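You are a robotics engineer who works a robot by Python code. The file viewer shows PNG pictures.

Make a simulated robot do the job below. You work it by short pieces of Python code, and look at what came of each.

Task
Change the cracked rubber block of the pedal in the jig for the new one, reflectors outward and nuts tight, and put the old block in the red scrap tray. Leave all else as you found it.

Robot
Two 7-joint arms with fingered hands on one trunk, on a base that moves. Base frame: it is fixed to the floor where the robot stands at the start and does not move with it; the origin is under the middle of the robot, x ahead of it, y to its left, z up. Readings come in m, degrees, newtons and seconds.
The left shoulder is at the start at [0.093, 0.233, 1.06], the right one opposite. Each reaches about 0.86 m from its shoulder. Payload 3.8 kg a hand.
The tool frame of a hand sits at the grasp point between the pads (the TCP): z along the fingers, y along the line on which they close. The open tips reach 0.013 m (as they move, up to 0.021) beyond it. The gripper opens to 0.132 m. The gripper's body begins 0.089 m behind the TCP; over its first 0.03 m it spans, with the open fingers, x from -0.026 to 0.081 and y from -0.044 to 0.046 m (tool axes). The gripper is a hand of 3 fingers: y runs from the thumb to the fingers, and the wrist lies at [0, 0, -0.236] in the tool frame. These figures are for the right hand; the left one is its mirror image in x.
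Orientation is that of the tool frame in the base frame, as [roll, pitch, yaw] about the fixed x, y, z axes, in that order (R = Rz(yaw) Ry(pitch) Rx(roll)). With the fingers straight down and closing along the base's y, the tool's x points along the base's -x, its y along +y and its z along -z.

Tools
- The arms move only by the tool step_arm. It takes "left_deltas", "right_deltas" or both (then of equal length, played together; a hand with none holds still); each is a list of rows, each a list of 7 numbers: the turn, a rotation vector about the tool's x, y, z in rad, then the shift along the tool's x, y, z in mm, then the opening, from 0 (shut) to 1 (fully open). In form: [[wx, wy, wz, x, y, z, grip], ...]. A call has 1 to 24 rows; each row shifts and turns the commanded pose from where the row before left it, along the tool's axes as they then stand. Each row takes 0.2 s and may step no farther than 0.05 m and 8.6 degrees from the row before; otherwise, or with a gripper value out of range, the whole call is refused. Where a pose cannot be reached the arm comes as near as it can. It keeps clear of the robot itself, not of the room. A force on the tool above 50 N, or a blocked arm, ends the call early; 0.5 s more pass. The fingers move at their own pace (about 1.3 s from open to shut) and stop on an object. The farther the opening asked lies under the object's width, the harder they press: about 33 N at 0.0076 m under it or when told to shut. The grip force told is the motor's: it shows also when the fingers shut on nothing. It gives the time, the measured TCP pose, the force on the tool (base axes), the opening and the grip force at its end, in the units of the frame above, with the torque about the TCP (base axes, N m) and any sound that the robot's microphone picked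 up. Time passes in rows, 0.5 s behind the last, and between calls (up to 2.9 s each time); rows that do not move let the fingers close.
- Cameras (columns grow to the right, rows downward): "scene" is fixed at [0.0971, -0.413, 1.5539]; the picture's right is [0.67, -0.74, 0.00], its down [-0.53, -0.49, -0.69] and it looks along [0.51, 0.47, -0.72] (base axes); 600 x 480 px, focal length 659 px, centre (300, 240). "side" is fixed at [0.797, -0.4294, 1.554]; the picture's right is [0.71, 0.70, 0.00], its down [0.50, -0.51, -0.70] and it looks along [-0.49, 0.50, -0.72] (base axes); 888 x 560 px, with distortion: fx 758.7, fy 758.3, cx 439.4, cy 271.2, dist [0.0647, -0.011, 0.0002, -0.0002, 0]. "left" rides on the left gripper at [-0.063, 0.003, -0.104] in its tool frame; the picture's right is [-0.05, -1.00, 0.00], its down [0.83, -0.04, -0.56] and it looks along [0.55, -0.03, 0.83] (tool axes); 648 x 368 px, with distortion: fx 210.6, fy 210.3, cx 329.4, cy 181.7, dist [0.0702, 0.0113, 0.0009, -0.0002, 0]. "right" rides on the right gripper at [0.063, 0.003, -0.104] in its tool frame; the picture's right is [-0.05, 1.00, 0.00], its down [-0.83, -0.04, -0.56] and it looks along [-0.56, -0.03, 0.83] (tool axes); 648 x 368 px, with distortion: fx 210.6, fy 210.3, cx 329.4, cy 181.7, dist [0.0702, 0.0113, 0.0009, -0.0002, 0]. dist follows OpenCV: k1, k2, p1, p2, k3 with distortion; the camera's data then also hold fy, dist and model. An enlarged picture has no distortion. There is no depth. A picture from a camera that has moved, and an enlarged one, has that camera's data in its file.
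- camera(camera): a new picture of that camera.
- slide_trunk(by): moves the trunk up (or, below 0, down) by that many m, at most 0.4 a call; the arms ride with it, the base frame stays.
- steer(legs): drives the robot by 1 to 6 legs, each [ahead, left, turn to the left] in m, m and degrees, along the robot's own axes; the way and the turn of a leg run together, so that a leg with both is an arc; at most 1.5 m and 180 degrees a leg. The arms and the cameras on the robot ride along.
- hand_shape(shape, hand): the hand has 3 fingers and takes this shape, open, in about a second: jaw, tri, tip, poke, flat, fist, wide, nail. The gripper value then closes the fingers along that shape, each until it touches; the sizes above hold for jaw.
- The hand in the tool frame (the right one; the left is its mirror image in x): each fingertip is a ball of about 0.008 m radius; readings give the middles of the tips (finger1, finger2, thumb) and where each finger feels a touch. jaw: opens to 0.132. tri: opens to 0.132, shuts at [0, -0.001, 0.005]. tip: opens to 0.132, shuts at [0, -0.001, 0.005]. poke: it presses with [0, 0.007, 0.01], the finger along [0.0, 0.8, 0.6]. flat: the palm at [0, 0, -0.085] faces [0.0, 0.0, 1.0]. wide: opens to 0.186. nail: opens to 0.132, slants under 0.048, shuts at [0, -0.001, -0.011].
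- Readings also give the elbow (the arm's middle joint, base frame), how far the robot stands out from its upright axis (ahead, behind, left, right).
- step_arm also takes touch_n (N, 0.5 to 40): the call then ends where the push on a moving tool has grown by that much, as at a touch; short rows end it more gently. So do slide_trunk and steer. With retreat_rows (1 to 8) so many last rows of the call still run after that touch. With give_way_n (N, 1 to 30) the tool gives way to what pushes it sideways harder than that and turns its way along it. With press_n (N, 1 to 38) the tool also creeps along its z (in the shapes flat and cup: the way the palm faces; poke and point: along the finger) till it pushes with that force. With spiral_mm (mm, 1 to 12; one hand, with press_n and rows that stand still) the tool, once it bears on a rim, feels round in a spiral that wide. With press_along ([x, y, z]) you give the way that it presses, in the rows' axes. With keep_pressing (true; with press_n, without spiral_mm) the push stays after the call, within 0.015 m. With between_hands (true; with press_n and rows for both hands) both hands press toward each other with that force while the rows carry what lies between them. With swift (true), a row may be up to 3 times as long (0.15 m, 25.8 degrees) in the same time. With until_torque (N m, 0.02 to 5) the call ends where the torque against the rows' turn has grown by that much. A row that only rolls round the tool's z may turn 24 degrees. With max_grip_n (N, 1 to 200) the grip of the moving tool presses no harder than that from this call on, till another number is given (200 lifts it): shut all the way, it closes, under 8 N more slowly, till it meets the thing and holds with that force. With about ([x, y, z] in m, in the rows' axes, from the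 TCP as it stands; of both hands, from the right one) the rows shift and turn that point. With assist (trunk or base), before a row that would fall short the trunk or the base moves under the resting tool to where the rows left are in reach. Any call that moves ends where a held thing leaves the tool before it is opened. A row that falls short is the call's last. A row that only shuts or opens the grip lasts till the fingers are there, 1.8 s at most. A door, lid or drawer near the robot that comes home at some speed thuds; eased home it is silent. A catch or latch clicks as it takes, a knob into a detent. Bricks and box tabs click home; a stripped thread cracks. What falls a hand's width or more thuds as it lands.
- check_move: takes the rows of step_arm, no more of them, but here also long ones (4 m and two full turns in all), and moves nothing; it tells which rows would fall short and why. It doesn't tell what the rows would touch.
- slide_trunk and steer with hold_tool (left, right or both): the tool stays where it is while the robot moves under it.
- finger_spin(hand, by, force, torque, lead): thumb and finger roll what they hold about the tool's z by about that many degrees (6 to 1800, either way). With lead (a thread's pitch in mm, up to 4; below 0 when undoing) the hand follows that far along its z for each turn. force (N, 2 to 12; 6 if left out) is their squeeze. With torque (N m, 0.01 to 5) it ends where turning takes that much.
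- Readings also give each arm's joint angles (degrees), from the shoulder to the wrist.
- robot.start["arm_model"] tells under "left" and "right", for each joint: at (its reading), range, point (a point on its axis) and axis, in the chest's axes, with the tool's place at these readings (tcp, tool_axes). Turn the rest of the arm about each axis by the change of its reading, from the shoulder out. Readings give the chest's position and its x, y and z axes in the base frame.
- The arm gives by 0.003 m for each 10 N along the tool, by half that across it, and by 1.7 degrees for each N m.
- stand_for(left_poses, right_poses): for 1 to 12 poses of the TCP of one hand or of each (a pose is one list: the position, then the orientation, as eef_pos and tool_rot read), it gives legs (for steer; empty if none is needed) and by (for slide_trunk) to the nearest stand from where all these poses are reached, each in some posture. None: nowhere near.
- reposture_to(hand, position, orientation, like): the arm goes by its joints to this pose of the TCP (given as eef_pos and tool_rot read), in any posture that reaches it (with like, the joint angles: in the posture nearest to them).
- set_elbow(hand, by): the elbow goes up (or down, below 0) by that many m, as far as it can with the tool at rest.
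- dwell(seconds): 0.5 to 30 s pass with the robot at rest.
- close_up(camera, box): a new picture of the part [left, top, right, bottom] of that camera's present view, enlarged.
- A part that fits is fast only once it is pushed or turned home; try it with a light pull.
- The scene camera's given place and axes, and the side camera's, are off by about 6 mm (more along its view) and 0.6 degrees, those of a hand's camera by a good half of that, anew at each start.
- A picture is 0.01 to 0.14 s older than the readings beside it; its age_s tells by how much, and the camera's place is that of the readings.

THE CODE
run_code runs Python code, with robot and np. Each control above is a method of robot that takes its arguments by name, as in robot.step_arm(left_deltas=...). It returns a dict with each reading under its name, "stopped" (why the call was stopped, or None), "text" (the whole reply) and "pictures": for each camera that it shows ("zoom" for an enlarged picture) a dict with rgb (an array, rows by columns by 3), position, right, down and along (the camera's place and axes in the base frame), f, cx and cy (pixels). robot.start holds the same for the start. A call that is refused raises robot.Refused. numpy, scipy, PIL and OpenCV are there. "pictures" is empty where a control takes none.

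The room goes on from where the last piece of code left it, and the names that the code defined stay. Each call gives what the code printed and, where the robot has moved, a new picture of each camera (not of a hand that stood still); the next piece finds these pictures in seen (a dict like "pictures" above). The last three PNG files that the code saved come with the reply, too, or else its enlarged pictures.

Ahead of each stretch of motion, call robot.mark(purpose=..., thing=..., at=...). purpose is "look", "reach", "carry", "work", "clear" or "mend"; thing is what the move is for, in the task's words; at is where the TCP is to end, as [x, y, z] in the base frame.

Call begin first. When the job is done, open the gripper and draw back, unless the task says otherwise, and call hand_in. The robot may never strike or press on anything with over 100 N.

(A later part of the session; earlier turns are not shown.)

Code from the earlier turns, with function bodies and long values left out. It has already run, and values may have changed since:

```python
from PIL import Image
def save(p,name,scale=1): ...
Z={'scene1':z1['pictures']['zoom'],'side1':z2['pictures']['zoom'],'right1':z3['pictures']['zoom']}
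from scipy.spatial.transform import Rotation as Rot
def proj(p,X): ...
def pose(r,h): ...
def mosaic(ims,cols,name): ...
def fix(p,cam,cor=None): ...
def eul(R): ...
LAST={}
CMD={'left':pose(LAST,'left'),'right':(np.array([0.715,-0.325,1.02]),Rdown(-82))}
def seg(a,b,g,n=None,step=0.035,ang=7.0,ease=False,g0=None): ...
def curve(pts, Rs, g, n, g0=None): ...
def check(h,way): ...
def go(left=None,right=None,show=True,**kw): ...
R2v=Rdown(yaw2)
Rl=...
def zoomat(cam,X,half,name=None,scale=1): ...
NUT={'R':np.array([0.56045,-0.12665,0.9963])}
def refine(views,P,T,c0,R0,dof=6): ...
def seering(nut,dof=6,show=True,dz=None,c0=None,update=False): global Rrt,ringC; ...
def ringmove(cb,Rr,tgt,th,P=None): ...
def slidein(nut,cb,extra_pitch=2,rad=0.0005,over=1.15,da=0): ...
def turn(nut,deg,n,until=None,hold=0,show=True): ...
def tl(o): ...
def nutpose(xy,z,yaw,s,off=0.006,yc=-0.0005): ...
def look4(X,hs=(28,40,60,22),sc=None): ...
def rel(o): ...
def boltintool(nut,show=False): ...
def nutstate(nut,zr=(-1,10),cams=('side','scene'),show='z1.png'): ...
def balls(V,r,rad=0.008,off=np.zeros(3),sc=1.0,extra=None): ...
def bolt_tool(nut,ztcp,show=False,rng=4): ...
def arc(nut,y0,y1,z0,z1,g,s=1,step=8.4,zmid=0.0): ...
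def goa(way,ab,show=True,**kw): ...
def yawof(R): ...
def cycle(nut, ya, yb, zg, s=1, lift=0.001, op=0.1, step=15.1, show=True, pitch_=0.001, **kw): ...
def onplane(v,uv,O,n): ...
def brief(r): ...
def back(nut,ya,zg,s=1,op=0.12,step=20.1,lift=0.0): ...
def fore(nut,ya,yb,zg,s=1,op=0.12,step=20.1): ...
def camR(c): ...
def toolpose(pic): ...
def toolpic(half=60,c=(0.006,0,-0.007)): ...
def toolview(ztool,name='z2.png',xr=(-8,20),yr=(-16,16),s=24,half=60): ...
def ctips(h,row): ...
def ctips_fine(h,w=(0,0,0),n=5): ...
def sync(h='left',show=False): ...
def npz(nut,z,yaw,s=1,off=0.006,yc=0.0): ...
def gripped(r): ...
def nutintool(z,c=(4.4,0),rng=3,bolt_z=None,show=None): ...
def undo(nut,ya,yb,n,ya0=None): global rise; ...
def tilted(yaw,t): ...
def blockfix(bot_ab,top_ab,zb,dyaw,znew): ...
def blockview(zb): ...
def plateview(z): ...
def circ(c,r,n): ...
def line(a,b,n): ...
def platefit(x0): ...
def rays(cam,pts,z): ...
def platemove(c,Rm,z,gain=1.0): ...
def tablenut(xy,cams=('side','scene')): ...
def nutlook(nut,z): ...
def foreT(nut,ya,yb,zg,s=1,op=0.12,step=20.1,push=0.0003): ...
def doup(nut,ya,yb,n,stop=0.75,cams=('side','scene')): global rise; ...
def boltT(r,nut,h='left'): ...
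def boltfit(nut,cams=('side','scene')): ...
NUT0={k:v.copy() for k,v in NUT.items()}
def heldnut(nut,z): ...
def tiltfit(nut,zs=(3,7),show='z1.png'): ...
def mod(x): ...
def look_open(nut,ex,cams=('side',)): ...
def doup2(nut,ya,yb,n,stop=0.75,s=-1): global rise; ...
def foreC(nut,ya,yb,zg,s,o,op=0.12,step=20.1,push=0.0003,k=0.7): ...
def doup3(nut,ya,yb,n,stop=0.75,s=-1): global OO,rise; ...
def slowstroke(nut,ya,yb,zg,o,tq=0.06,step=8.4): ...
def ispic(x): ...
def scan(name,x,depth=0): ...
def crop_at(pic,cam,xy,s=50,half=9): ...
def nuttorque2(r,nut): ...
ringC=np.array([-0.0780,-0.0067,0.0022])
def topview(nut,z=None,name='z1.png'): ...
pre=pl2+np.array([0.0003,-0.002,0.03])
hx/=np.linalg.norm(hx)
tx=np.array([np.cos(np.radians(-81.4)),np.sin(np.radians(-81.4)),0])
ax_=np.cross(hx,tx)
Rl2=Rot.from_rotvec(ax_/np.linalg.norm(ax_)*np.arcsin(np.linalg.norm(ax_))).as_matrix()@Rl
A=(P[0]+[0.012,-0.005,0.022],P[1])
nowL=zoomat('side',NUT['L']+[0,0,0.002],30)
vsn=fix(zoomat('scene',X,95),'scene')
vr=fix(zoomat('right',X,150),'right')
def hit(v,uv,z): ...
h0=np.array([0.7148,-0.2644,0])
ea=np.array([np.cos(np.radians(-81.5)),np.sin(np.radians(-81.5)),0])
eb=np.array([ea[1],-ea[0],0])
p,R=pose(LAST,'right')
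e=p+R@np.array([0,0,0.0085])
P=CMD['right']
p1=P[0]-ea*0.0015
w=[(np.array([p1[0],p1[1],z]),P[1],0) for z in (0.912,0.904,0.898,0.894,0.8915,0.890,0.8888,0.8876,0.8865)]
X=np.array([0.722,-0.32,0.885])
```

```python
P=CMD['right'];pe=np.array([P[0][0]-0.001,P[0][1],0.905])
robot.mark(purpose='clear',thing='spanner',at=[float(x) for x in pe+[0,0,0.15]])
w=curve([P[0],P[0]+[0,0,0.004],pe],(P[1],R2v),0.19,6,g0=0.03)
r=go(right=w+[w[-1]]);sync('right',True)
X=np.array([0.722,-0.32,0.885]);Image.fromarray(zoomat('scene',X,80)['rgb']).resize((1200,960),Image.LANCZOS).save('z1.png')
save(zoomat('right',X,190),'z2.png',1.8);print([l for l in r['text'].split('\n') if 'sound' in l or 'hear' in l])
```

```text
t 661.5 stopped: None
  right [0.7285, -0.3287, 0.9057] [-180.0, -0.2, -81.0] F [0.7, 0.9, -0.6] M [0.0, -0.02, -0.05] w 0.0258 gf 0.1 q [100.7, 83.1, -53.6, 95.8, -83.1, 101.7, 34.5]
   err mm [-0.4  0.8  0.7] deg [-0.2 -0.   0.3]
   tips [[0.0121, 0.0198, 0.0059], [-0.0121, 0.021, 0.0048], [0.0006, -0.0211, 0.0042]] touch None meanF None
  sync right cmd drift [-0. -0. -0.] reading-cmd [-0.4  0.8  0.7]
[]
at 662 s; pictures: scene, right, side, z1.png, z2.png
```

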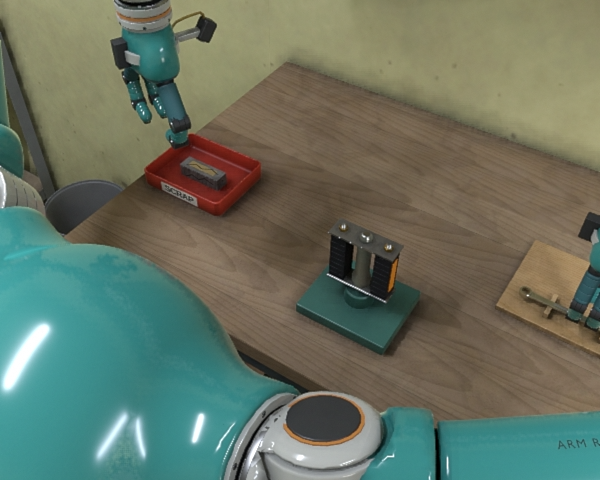

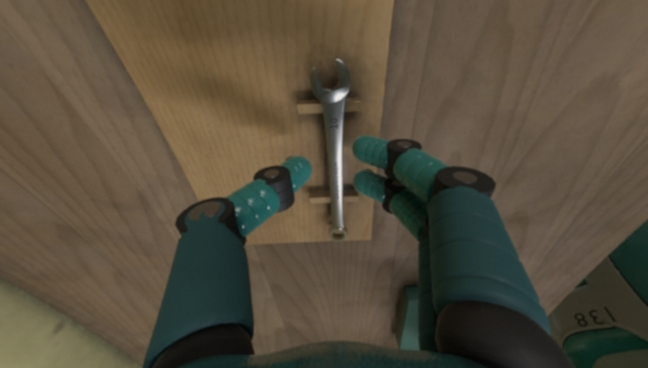

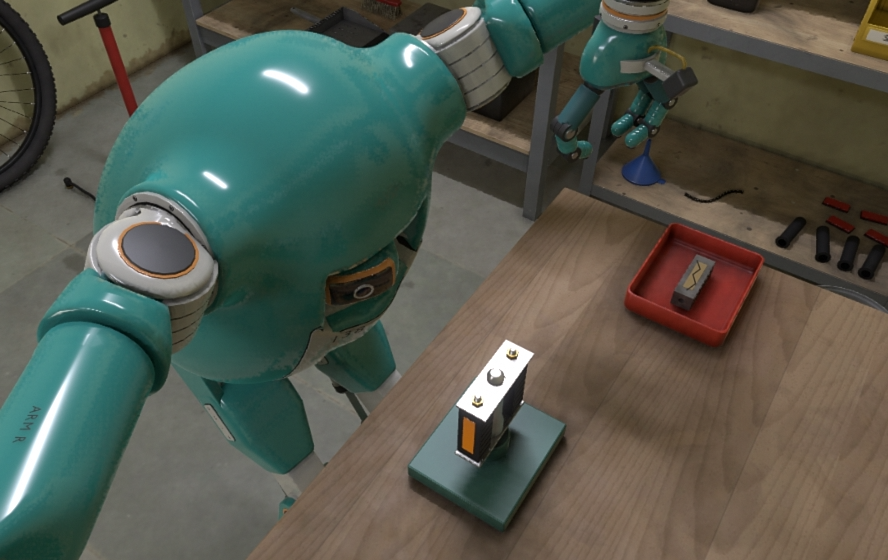

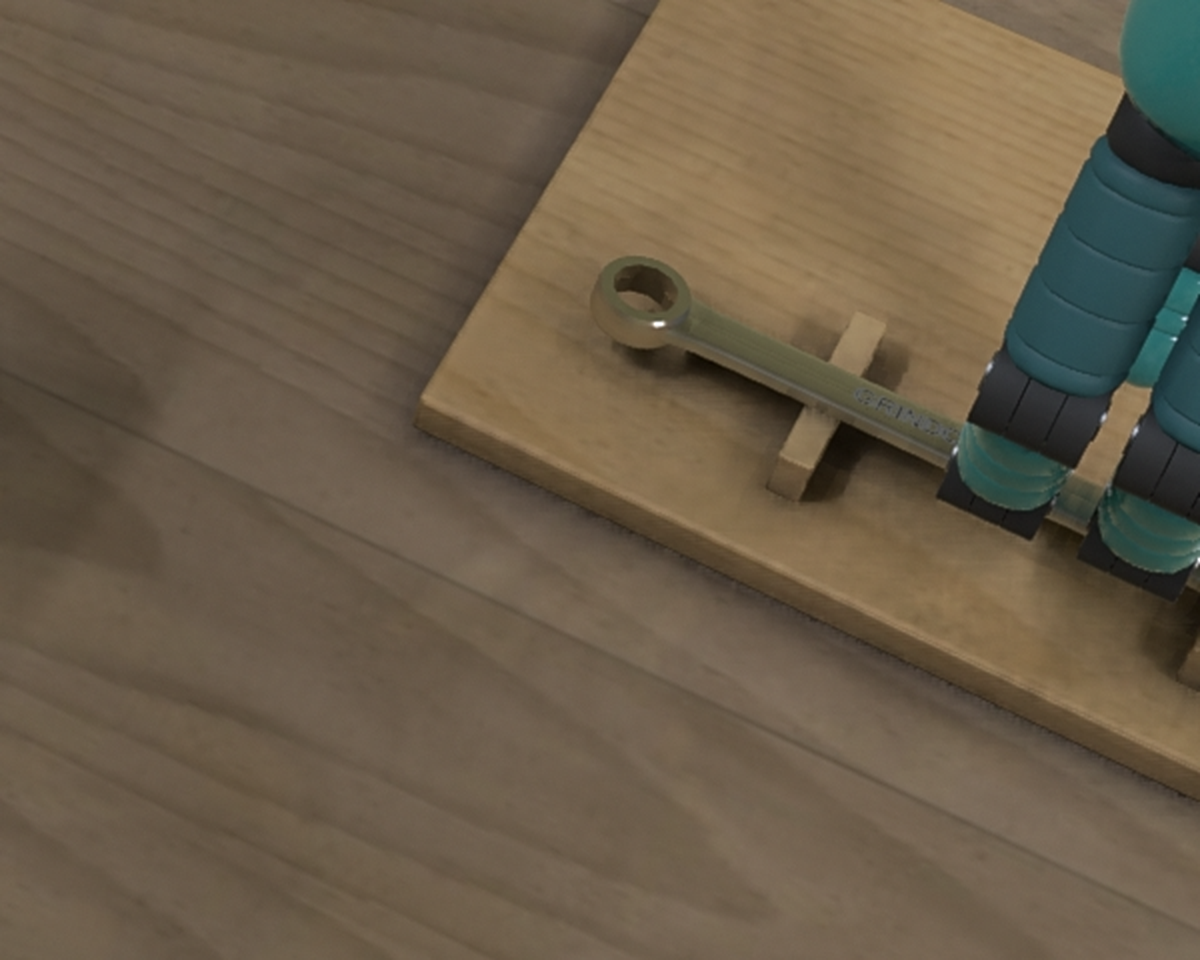

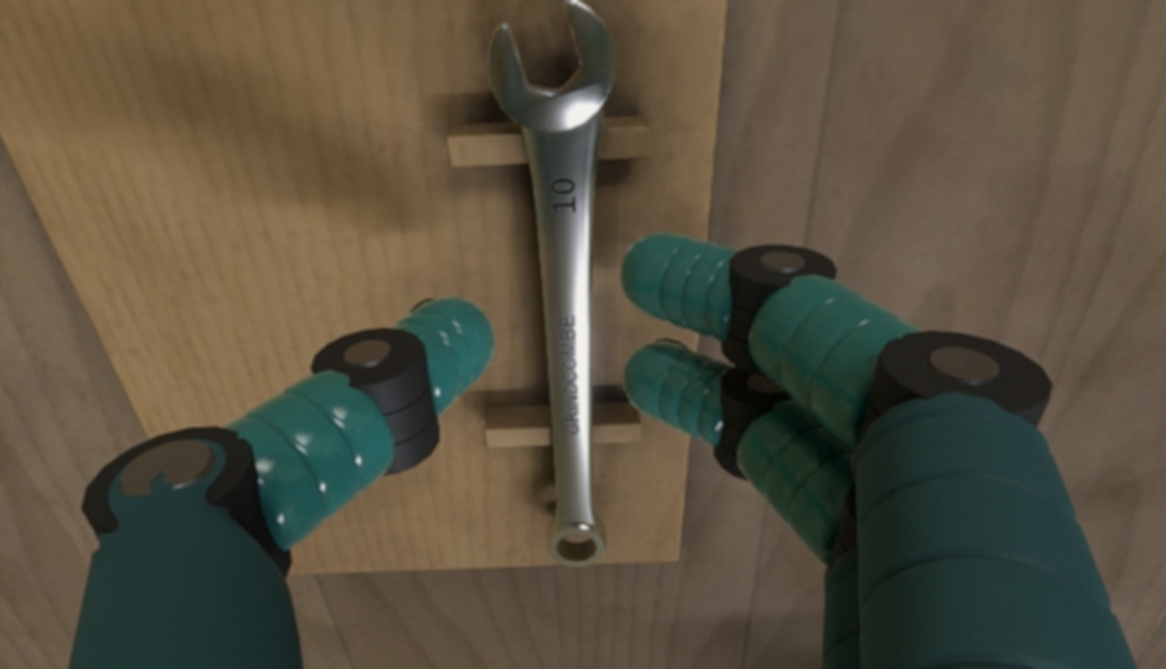

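```python
P=CMD['right'];pe=np.array([0.64,-0.37,1.07])
robot.mark(purpose='clear',thing='spanner',at=[float(x) for x in pe])
w=curve([P[0],P[0]+[0,0,0.10],pe],(P[1],P[1]),0.7,7,g0=0.19)
print(check('right',w))
r=go(right=w+[w[-1]])
X=np.array([0.555,-0.096,0.95])
mosaic([Image.fromarray(zoomat('scene',X,70)['rgb']),Image.fromarray(zoomat('side',X,130)['rgb'])],2,'z1.png')
c=robot.camera(camera='left')['pictures']['left'];print(proj(c,np.array([X])))
mosaic([Image.fromarray(robot.close_up(camera='side',box=[610,210,780,355])['pictures']['zoom']['rgb']),Image.fromarray(c['rgb'])],2,'z2.png')
s0_=robot.start['pictures']
mosaic([Image.fromarray(s0_['scene']['rgb']),Image.fromarray(robot.camera(camera='scene')['pictures']['scene']['rgb']),Image.fromarray(s0_['side']['rgb']).resize((760,480)),Image.fromarray(robot.camera(camera='side')['pictures']['side']['rgb']).resize((760,480))],2,'z3.png')
```

```text
every row is in reach
right fingertips at the last pose, as now bent (base frame): [[0.622, -0.385, 1.065], [0.617, -0.362, 1.065], [0.661, -0.367, 1.066]]
t 663.5 stopped: None
  right [0.6411, -0.3688, 1.0689] [-179.9, -0.2, -81.0] F [-0.3, 0.0, -0.8] M [-0.03, 0.01, 0.01] w 0.0882 gf 0.0 q [131.5, 96.9, -68.0, 99.7, -66.4, 115.5, 34.8]
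   err mm [ 1.1  1.2 -1.1] deg [-0.2 -0.1  0.3]
   tips [[0.0119, 0.0546, 0.0043], [-0.0118, 0.0535, 0.0053], [-0.0004, -0.0549, 0.0036]] touch None meanF None
[[ 930.5761 -265.6257]]
at 663 s; pictures: scene, right, side, z1.png, z2.png, z3.png
```

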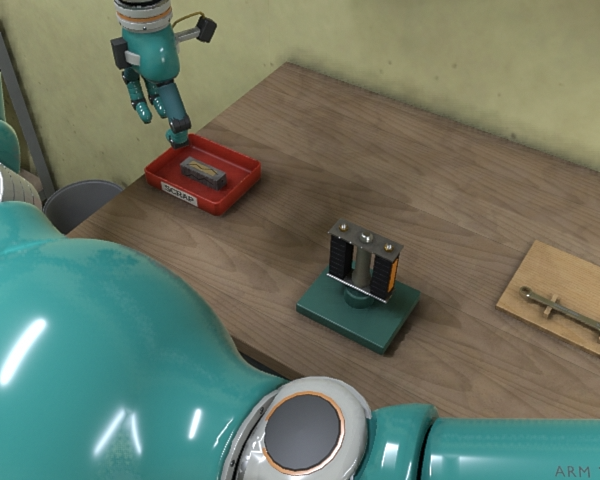

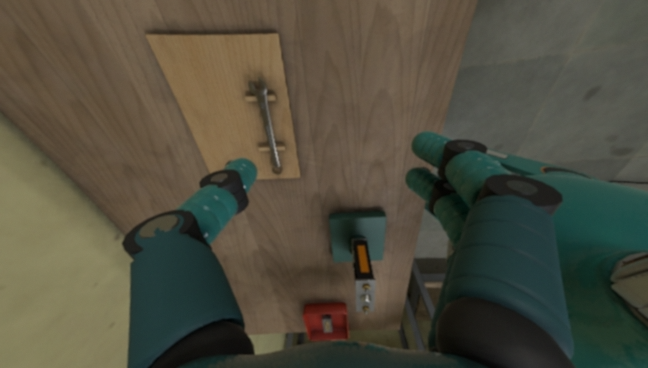

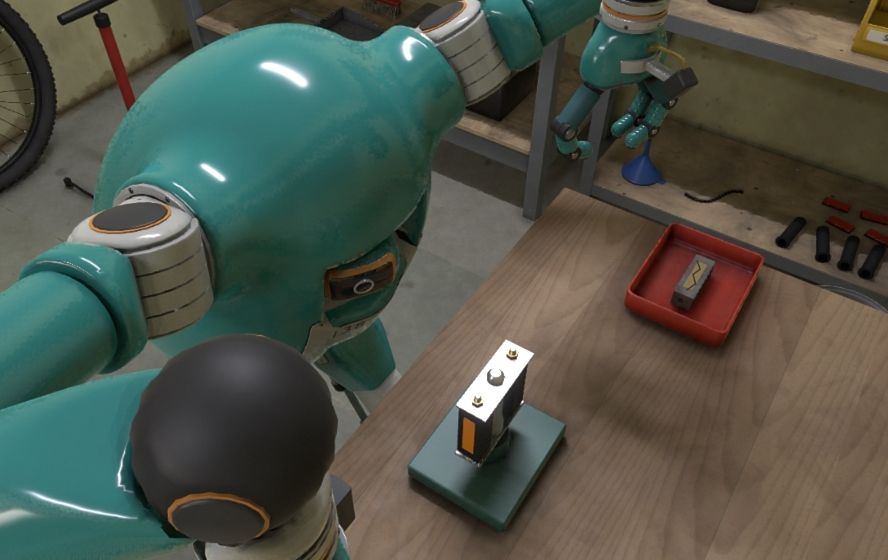

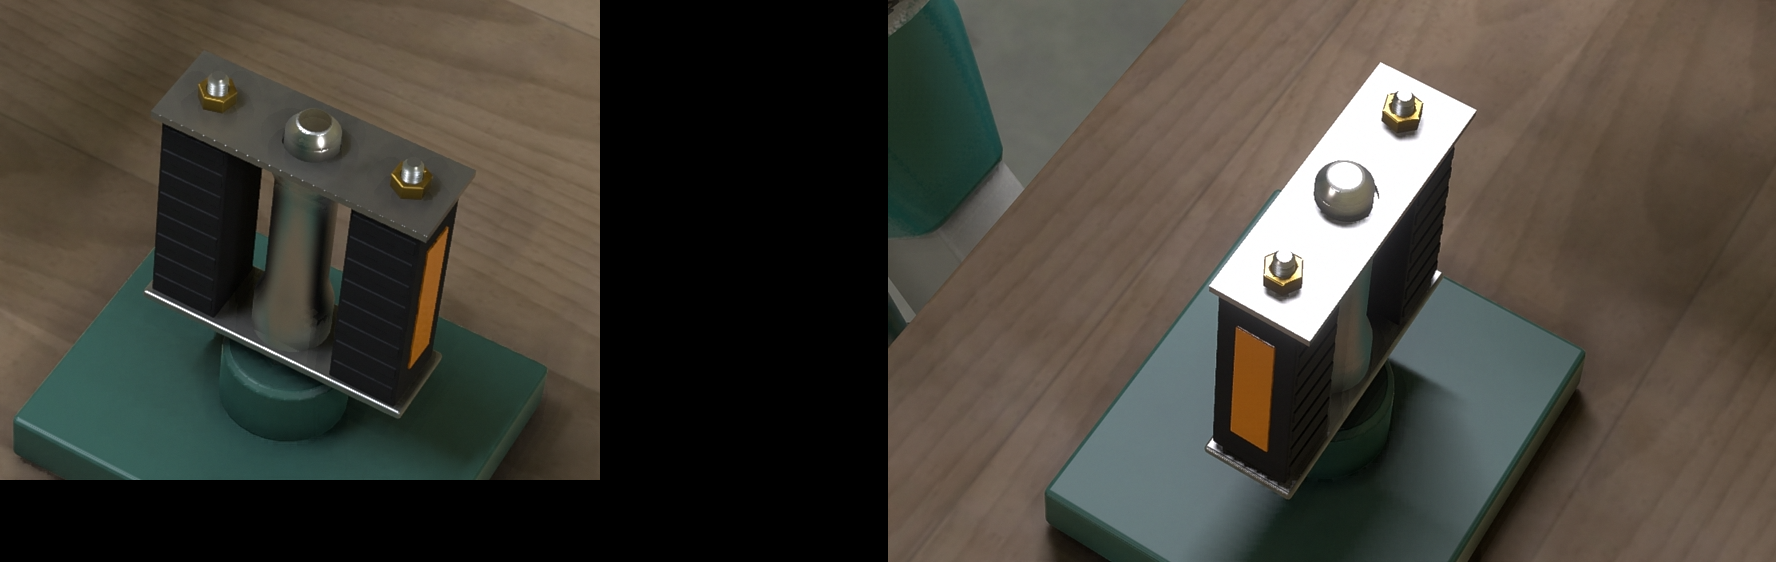

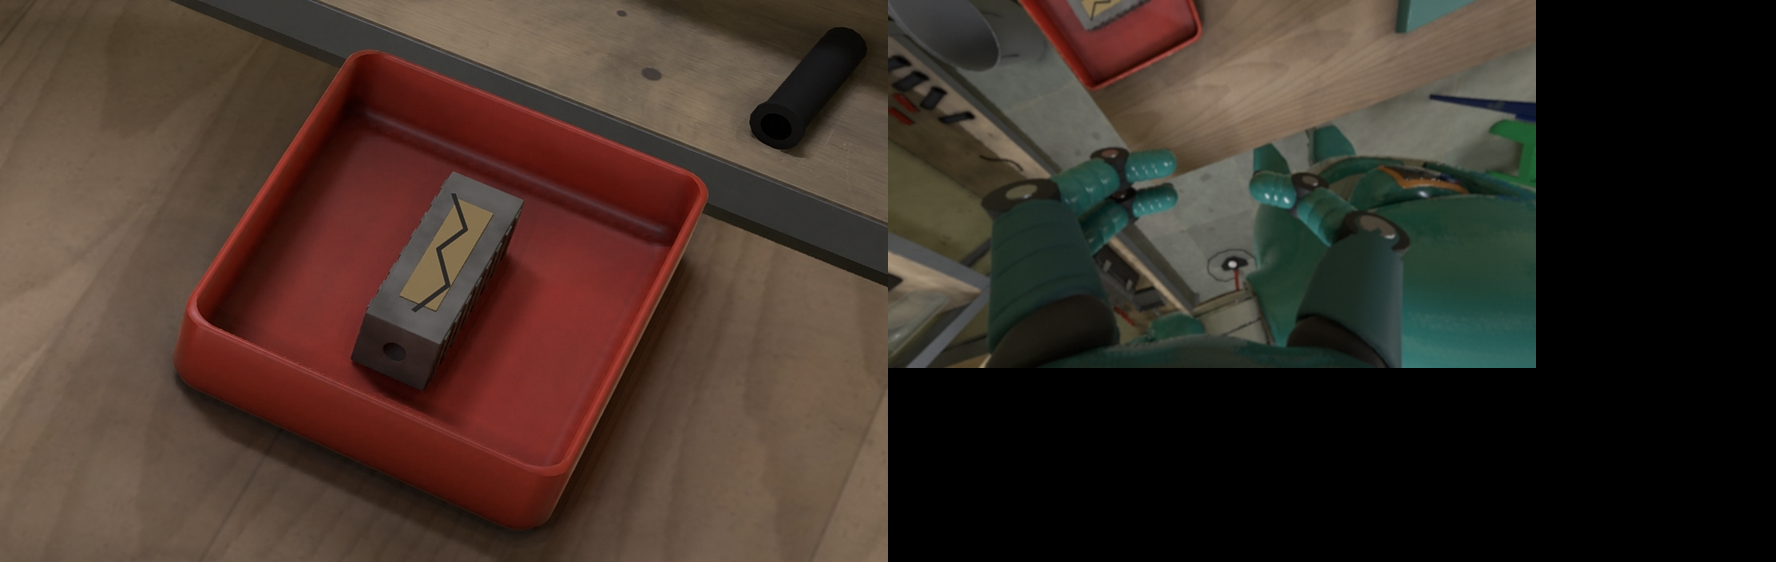

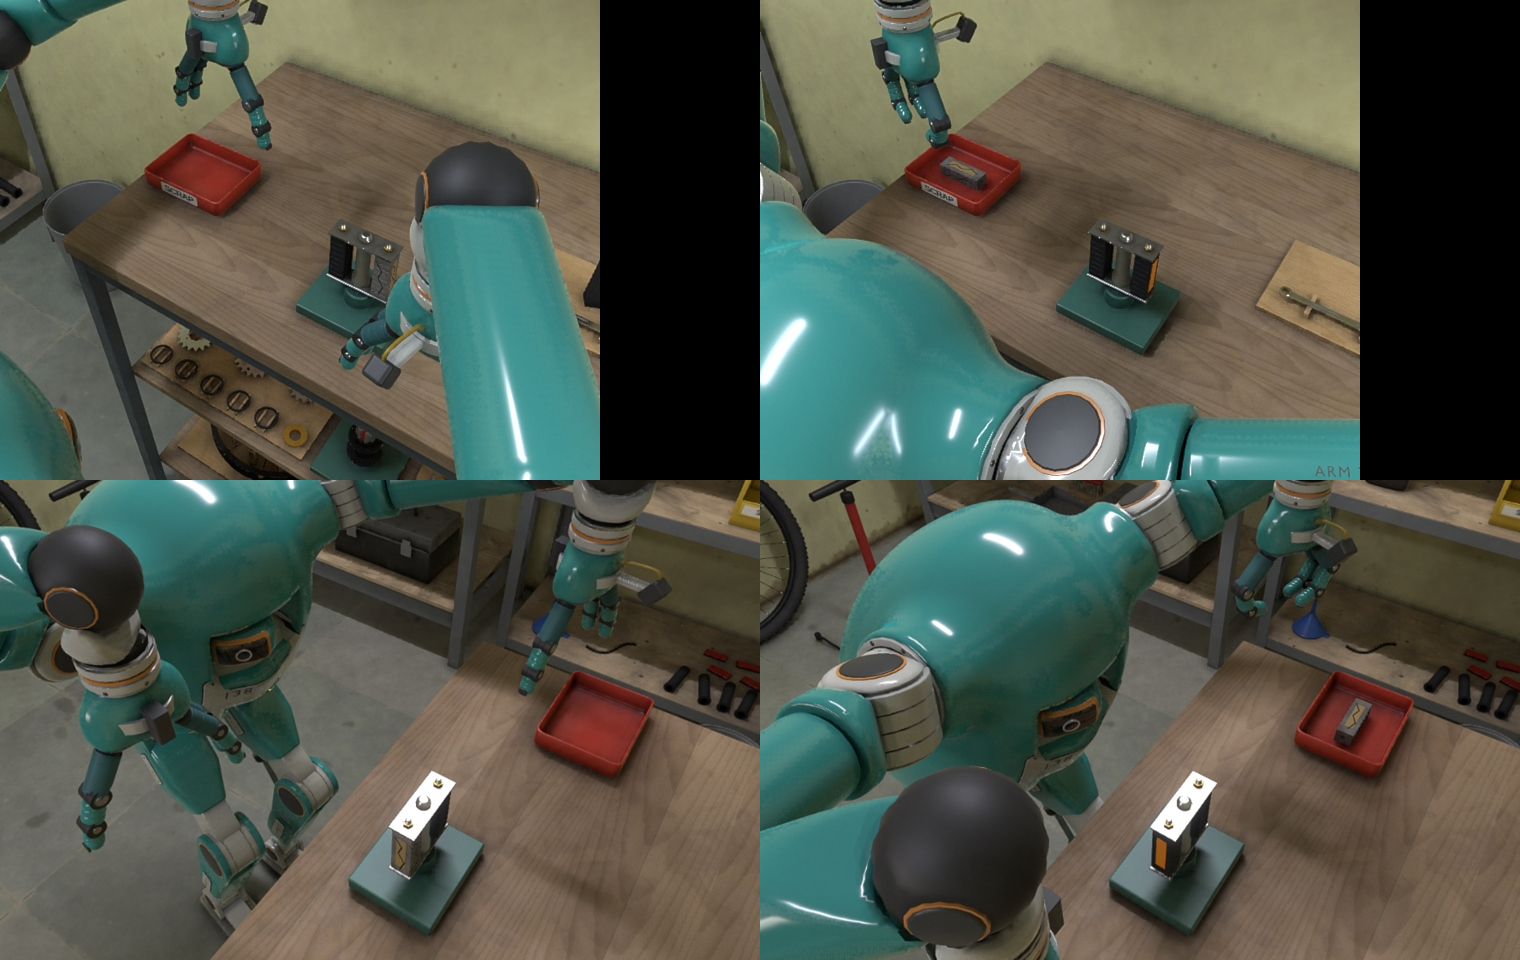

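Request:
hand_in()

```text
Handed in.
```

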